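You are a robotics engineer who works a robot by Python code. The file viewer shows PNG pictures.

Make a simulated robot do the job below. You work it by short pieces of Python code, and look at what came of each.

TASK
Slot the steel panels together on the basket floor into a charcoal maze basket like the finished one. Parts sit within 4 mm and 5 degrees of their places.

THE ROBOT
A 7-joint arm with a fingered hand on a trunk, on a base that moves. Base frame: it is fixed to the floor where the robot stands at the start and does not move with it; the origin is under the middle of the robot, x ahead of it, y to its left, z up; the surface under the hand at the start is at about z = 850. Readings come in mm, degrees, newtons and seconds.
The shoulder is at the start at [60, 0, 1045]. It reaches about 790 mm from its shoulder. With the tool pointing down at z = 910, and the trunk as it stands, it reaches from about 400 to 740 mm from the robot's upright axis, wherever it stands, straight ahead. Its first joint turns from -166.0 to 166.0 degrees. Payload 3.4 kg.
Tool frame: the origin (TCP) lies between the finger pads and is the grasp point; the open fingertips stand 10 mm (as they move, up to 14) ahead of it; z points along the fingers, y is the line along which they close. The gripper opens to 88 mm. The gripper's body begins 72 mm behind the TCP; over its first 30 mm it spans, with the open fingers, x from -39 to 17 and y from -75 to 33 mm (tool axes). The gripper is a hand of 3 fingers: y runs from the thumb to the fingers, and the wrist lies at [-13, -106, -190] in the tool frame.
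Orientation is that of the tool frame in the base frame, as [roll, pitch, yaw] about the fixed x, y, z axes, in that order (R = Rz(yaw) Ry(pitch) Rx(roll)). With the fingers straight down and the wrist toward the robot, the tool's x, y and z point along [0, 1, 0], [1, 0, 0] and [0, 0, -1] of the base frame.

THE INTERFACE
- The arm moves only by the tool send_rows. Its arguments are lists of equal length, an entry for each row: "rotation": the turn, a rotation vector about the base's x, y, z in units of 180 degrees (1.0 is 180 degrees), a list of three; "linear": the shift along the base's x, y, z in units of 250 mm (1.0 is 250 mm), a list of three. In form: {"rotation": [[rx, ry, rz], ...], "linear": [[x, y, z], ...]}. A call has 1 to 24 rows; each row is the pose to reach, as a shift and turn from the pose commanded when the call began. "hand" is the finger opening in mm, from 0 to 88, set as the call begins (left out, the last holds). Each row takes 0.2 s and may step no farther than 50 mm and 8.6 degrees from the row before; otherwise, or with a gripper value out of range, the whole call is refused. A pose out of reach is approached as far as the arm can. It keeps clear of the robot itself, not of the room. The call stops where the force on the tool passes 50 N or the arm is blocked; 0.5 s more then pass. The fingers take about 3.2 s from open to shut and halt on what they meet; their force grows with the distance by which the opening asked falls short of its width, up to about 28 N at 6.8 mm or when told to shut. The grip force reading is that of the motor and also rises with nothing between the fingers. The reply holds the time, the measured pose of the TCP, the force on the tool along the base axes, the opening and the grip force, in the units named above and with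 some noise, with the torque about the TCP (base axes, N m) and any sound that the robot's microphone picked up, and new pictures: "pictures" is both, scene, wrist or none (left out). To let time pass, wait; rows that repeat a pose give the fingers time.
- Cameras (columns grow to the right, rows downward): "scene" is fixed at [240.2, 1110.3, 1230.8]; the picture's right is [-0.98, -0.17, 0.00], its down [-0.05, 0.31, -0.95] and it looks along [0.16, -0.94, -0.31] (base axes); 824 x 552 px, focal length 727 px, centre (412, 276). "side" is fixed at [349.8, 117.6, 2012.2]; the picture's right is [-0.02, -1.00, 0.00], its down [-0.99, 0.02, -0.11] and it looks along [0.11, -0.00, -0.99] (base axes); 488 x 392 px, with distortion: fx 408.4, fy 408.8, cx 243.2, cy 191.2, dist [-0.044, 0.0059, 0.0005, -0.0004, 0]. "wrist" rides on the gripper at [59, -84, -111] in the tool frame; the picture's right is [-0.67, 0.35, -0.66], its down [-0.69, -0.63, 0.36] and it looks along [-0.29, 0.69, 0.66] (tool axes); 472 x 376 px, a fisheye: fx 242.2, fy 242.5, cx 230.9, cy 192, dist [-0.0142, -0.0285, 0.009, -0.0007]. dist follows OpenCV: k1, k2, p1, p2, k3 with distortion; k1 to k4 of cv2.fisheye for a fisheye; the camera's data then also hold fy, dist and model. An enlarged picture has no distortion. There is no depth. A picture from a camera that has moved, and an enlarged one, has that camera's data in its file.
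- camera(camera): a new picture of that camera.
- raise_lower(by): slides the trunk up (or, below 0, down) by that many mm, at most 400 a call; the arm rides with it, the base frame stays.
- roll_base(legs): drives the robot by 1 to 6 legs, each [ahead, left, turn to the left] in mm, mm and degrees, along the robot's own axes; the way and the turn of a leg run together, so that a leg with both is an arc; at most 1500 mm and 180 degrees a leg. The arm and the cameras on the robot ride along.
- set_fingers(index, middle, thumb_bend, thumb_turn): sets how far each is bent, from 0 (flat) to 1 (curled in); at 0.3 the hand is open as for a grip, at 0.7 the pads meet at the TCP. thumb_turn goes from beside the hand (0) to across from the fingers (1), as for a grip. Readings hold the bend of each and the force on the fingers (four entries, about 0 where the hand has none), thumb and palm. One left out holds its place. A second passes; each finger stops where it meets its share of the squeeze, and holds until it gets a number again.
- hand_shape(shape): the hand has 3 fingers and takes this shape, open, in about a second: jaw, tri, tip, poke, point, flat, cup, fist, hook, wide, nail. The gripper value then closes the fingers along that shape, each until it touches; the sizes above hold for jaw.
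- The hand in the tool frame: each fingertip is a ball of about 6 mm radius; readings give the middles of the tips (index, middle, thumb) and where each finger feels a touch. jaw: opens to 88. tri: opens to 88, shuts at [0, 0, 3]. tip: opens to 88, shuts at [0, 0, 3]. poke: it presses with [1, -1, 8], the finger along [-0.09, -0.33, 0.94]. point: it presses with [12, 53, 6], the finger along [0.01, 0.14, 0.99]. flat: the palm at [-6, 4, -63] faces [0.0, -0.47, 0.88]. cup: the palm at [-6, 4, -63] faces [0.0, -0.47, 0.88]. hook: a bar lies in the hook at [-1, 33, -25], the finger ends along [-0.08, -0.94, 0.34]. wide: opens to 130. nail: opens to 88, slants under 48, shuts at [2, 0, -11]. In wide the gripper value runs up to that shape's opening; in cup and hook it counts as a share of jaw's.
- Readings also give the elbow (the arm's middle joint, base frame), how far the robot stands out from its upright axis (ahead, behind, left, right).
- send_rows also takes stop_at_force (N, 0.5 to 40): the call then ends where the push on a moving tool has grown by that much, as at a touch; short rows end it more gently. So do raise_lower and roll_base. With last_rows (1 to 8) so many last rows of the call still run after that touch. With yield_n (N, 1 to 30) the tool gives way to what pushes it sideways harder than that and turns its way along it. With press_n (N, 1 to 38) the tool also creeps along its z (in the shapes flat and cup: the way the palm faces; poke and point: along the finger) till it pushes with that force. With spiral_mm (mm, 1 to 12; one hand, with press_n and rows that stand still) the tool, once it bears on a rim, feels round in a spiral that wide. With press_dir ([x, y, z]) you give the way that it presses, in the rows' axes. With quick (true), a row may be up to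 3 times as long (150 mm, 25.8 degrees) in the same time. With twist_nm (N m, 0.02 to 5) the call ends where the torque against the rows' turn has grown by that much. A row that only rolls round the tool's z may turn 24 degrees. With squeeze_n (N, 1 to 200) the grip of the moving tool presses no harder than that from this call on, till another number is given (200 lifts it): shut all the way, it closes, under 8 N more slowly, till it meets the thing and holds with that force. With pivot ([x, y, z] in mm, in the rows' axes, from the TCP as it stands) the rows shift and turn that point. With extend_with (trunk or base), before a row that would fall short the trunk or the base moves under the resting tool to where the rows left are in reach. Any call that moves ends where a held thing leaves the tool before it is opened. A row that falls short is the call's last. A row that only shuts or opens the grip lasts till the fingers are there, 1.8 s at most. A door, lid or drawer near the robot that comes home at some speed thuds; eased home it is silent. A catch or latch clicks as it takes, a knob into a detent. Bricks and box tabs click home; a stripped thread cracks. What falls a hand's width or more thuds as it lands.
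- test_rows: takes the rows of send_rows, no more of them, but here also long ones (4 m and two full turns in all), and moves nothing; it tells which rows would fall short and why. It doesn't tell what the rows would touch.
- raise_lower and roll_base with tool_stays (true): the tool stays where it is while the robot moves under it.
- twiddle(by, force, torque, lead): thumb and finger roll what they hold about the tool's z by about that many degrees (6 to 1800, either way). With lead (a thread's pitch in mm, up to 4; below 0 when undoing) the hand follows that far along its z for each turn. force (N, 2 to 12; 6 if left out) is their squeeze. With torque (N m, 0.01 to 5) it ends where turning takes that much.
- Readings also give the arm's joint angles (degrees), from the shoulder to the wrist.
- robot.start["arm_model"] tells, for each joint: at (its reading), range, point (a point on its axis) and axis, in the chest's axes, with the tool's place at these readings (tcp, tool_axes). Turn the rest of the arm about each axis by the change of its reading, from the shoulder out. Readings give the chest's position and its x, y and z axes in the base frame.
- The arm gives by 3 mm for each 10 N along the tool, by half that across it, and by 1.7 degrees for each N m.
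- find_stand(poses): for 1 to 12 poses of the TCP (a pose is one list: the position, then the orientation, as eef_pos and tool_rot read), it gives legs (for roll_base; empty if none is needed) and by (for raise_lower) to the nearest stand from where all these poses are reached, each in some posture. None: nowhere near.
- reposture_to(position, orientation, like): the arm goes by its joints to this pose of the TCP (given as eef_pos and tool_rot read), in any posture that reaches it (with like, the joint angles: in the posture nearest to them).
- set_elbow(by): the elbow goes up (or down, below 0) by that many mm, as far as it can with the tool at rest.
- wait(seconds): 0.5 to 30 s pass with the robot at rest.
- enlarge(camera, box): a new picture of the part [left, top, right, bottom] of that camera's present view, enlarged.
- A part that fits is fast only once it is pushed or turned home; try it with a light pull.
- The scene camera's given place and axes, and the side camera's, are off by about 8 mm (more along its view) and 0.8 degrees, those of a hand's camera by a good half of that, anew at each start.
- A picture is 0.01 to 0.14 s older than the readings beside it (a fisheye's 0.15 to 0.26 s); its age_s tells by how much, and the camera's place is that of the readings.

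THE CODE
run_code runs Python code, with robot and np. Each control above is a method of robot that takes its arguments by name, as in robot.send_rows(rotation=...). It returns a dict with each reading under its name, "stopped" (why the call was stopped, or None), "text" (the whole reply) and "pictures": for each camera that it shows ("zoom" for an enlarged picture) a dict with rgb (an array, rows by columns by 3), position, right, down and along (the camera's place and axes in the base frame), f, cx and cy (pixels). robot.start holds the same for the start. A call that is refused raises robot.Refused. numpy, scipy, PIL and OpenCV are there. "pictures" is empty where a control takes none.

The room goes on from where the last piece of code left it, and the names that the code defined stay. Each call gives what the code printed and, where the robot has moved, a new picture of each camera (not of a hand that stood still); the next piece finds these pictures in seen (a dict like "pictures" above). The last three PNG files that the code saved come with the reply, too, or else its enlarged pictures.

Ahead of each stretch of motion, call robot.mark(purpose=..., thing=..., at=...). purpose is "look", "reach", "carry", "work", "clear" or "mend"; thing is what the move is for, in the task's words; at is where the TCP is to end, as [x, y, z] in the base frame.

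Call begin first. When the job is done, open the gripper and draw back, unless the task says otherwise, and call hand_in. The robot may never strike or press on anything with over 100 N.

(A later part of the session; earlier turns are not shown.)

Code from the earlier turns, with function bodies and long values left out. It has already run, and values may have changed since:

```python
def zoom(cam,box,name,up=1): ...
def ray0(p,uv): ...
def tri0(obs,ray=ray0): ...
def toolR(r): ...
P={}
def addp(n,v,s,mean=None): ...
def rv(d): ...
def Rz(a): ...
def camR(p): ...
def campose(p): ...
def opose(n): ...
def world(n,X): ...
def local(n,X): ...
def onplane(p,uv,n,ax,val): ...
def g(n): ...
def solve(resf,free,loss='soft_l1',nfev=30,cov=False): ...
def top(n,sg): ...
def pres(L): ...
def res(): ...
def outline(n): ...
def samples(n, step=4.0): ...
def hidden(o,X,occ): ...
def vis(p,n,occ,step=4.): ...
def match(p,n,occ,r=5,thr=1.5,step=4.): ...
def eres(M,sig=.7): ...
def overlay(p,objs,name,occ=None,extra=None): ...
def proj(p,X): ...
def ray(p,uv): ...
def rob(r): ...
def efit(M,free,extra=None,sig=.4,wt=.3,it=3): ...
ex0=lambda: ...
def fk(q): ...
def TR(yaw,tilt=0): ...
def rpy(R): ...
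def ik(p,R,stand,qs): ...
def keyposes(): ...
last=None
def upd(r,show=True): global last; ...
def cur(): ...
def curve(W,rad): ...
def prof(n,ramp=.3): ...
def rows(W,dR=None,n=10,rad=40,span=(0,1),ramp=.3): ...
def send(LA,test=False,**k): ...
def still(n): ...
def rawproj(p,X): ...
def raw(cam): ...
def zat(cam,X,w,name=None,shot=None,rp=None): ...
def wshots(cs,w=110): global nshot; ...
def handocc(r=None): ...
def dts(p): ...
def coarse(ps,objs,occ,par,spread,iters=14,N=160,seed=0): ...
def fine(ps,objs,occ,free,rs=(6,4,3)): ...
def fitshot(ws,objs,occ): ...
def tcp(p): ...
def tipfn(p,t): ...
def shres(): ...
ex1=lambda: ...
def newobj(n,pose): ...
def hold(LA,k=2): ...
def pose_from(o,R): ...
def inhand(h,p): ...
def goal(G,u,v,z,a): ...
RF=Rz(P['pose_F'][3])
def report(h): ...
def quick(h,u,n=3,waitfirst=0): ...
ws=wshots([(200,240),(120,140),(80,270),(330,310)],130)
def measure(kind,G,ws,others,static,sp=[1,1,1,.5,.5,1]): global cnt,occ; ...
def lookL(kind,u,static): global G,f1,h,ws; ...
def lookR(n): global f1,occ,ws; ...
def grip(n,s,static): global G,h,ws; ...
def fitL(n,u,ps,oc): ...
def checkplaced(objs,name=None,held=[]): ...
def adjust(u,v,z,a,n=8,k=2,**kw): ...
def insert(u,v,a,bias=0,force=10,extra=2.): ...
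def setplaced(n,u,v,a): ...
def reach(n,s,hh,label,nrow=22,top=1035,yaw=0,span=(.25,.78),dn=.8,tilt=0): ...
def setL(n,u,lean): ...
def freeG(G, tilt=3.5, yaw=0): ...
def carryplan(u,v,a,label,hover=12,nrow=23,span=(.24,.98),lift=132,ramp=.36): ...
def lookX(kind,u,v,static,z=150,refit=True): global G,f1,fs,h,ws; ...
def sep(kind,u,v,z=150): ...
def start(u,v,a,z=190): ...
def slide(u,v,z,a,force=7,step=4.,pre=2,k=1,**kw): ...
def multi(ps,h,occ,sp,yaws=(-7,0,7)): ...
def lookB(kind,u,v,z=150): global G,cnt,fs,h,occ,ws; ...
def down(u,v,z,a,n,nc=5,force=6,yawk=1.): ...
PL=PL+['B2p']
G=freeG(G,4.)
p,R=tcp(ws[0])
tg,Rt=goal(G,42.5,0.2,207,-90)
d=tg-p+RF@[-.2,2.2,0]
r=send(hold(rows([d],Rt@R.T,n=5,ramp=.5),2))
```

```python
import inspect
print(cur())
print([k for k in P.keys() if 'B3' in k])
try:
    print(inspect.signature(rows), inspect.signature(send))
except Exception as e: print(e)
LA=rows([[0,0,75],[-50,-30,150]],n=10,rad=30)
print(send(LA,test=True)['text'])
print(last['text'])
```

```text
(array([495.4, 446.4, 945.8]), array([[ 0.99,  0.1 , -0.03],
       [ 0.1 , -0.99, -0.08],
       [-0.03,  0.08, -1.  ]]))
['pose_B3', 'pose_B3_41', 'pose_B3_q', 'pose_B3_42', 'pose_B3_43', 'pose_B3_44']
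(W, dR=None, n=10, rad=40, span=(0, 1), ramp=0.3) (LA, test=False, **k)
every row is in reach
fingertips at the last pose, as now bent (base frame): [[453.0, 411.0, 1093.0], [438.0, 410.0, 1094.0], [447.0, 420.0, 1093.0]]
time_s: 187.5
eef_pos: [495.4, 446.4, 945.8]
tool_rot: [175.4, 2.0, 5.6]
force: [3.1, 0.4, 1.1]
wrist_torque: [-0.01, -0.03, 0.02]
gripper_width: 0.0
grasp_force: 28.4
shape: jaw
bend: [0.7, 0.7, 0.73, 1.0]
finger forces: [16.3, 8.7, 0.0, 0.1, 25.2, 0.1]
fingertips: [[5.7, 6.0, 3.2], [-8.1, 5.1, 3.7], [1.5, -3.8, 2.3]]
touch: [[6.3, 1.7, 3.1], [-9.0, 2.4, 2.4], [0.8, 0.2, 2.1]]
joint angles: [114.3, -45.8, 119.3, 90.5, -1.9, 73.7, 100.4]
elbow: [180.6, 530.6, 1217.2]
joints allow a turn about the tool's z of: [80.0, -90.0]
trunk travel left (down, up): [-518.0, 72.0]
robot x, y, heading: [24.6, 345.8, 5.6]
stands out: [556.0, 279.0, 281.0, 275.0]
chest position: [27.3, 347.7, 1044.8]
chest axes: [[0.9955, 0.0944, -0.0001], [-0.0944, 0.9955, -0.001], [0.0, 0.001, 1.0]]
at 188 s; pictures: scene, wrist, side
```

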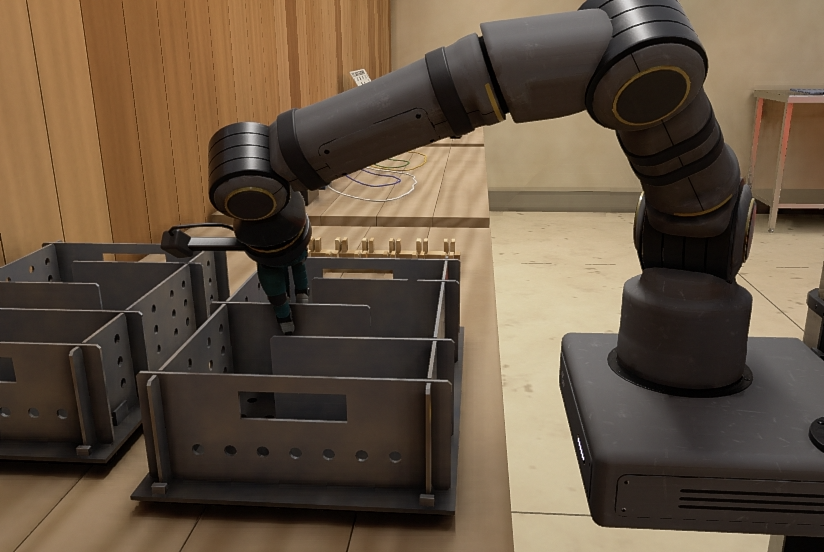

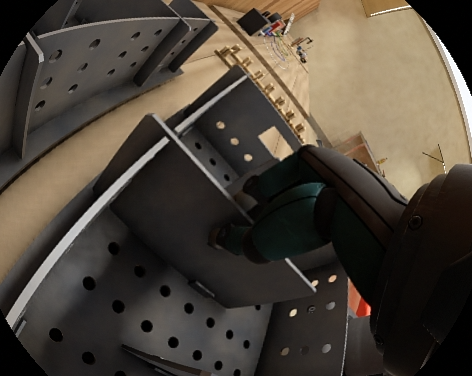

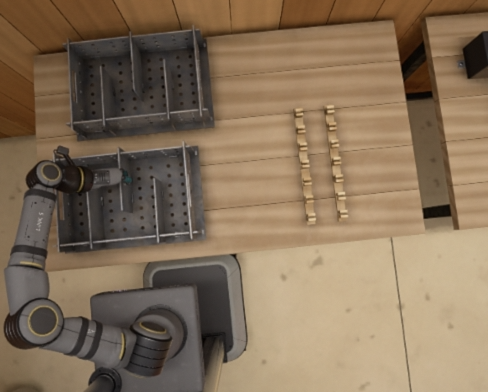

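```python
newobj('B3p',P['pose_B3_q'])
if 'B3p' not in PL: PL=PL+['B3p']
robot.mark(purpose='clear',thing='middle baffle',at=[445,416,1096])
r=send(still(1),hand=22)
print(r['stopped'],r['gripper_width'],r['force'],r['eef_pos'])
if r['gripper_width']>15 and not r['stopped']:
    r=send(LA,hand=44)
    print(r['text'])
```

```text
t 189.3 pos [495.4, 446.4, 945.8] rot [175.4, 2.0, 5.6] F [-0.4, -0.2, -0.2] M [0.01, 0.01, 0.07] w 20.2 0.1 ff [0.1, 0.0, 0.0, 0.1, 0.1, 0.0] stop None q [114.4, -45.9, 119.3, 90.3, -1.8, 73.8, 100.3] []
None 20.2 [-0.4, -0.2, -0.2] [495.4, 446.4, 945.8]
t 191.7 pos [446.4, 415.9, 1095.5] rot [175.4, 2.0, 5.7] F [-0.1, -0.1, -0.2] M [-0.03, -0.03, 0.02] w 42.7 0.1 ff [0.1, 0.0, 0.1, 0.0, 0.2, 0.1] stop None q [97.1, -25.2, 102.5, 90.6, -16.7, 89.5, 95.3] []
time_s: 191.7
eef_pos: [446.4, 415.9, 1095.5]
tool_rot: [175.4, 2.0, 5.7]
force: [-0.1, -0.1, -0.2]
wrist_torque: [-0.03, -0.03, 0.02]
gripper_width: 42.7
grasp_force: 0.1
shape: jaw
bend: [0.5, 0.5, 0.5, 1.0]
finger forces: [0.1, 0.0, 0.1, 0.0, 0.2, 0.1]
fingertips: [[4.9, 27.2, 3.2], [-8.9, 27.9, 2.8], [0.4, -29.0, 3.1]]
joint angles: [97.1, -25.2, 102.5, 90.6, -16.7, 89.5, 95.3]
elbow: [125.2, 471.0, 1278.5]
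joints allow a turn about the tool's z of: [40.0, -220.0]
trunk travel left (down, up): [-518.0, 72.0]
robot x, y, heading: [24.6, 345.8, 5.6]
stands out: [505.0, 279.0, 281.0, 275.0]
chest position: [26.8, 347.5, 1045.1]
chest axes: [[0.9955, 0.0944, 0.0004], [-0.0944, 0.9955, -0.0009], [-0.0005, 0.0008, 1.0]]
at 192 s; pictures: scene, wrist, side
```

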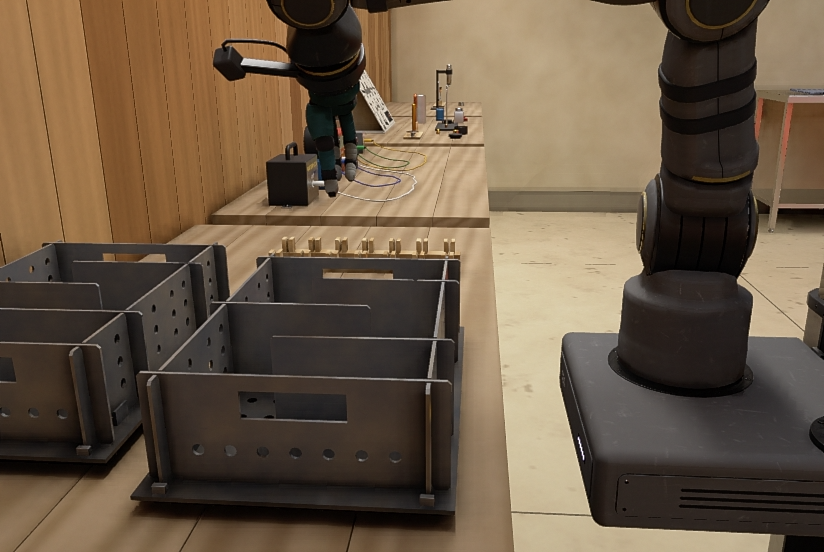

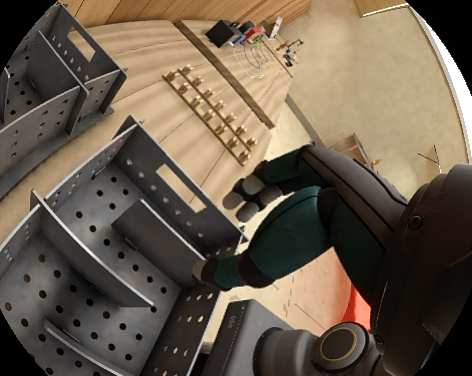

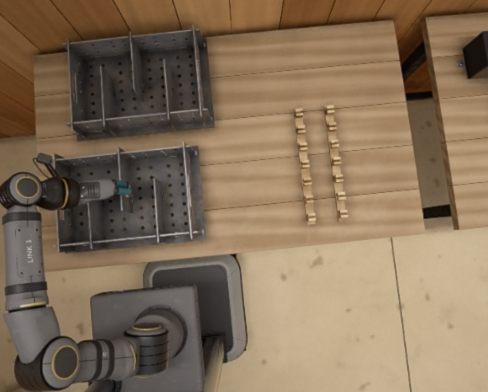

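```python
checkplaced(PL[1:],'f1.png')
zoom('side',[40,15,240,265],'f2.png',2)
zoom('scene',[0,220,480,530],'f3.png',1)
```

```text
['pose_F'] [array([451.01, 442.59, 870.66,   5.18,  -0.  ,  -0.  ])] n 578 med 0.44
floor shift [-0.01  0.06 -0.02  0.01 -0.01 -0.  ]
['pose_L1p'] [array([562.51, 452.79, 970.68,   5.29,   0.  ,   0.  ])] n 803 med 0.26
L1p (np.float64(647.4702469609564), np.float64(0.0)) [[111.6, 172.2, 100.0], [112.3, -171.8, 100.0], [111.6, 172.2, -0.0], [112.3, -171.8, 0.0]]
['pose_L2p'] [array([339.52, 432.06, 970.69,   5.24,  -0.  ,   0.05])] n 570 med 0.37
L2p (np.float64(468.62475049987336), np.float64(0.0)) [[-112.2, 171.6, 100.0], [-111.8, -172.4, 100.0], [-112.3, 171.6, -0.0], [-111.9, -172.4, 0.0]]
['pose_E1p'] [array([467.16, 271.38, 970.65,  95.23,  -0.01,  -0.06])] n 593 med 0.3
E1p [[-129.4, -172.0, 100.0], [130.6, -171.8, 100.0], [-129.3, -171.9, -0.0], [130.7, -171.7, 0.0]]
['pose_E2p'] [array([435.41, 613.16, 970.66,  95.32,  -0.01,  -0.03])] n 449 med 0.24
E2p [[-130.2, 171.0, 99.9], [129.8, 171.7, 100.0], [-130.2, 171.1, -0.1], [129.8, 171.7, -0.0]]
['pose_B1p'] [array([398.57, 525.25, 970.7 ,  96.12,  -0.02,   0.97])] n 388 med 0.32
B1p [[-129.8, 85.7, 100.0], [40.2, 88.5, 100.0], [-129.7, 84.0, -0.0], [40.3, 86.8, 0.0]]
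['pose_B2p'] [array([414.32, 351.43, 970.68,  94.67,  -0.04,  -0.97])] n 409 med 0.33
B2p [[-129.8, -86.7, 99.9], [40.2, -88.1, 100.1], [-129.7, -85.0, -0.0], [40.3, -86.5, 0.1]]
['pose_B3p'] [array([495.41, 446.97, 970.68, -84.98,  -0.02,   0.  ])] n 425 med 0.32
B3p [[129.6, 0.2, 100.0], [-40.4, 0.7, 100.0], [129.6, 0.2, -0.0], [-40.4, 0.6, 0.0]]
f2.png (784, 976, 3) 1259.6 792.0 553.2
f3.png (552, 824, 3) 1247.3 707.3 106.1
at 192 s; pictures: f1.png, f2.png, f3.png
```

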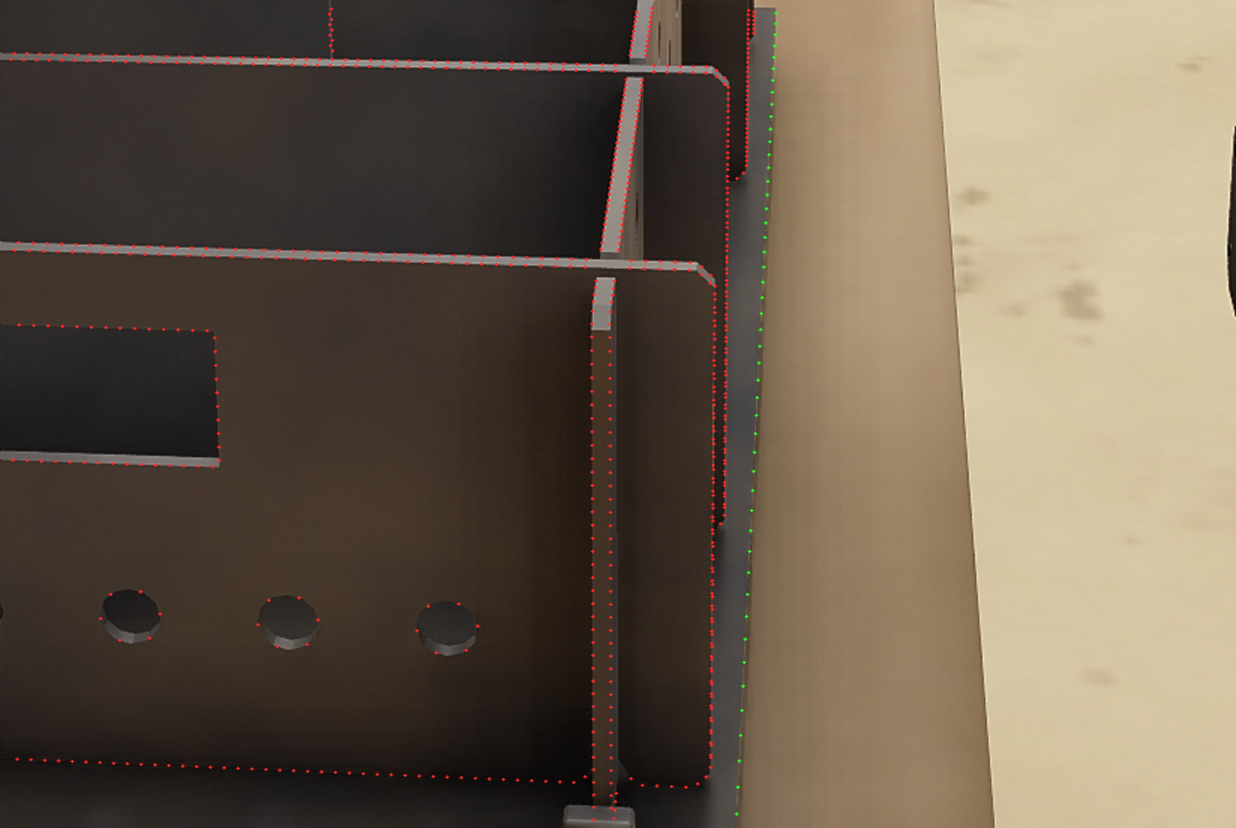

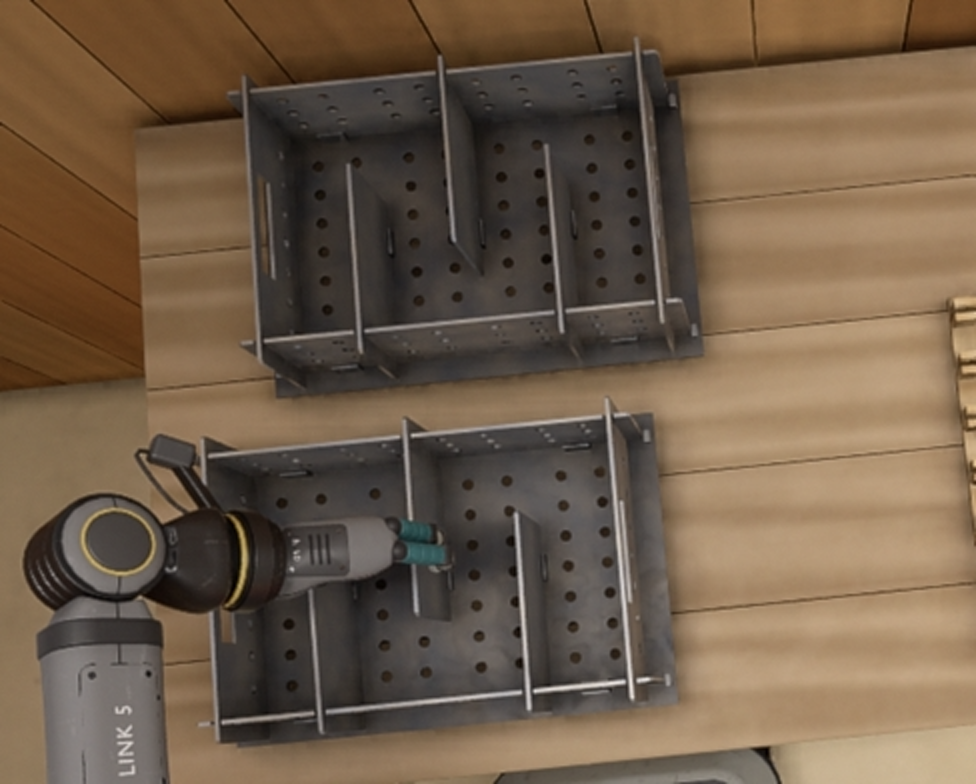

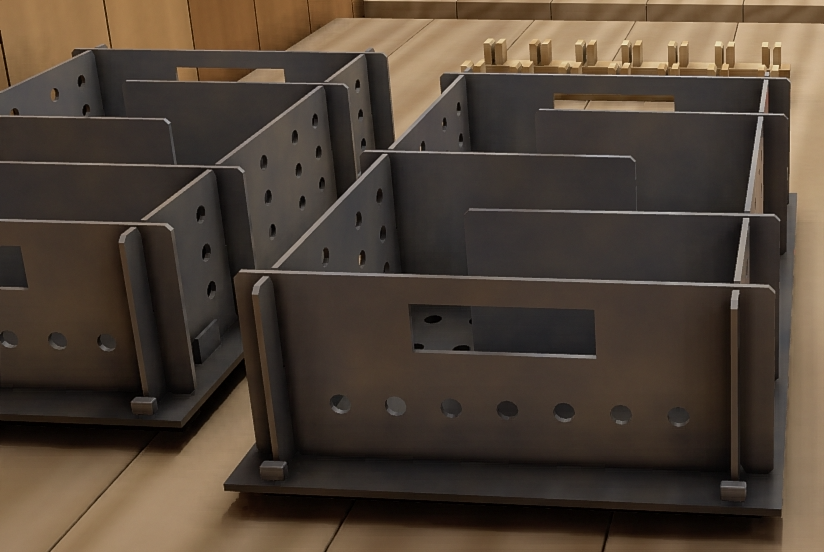

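Request:
hand_in()

```text
Handed in.
```

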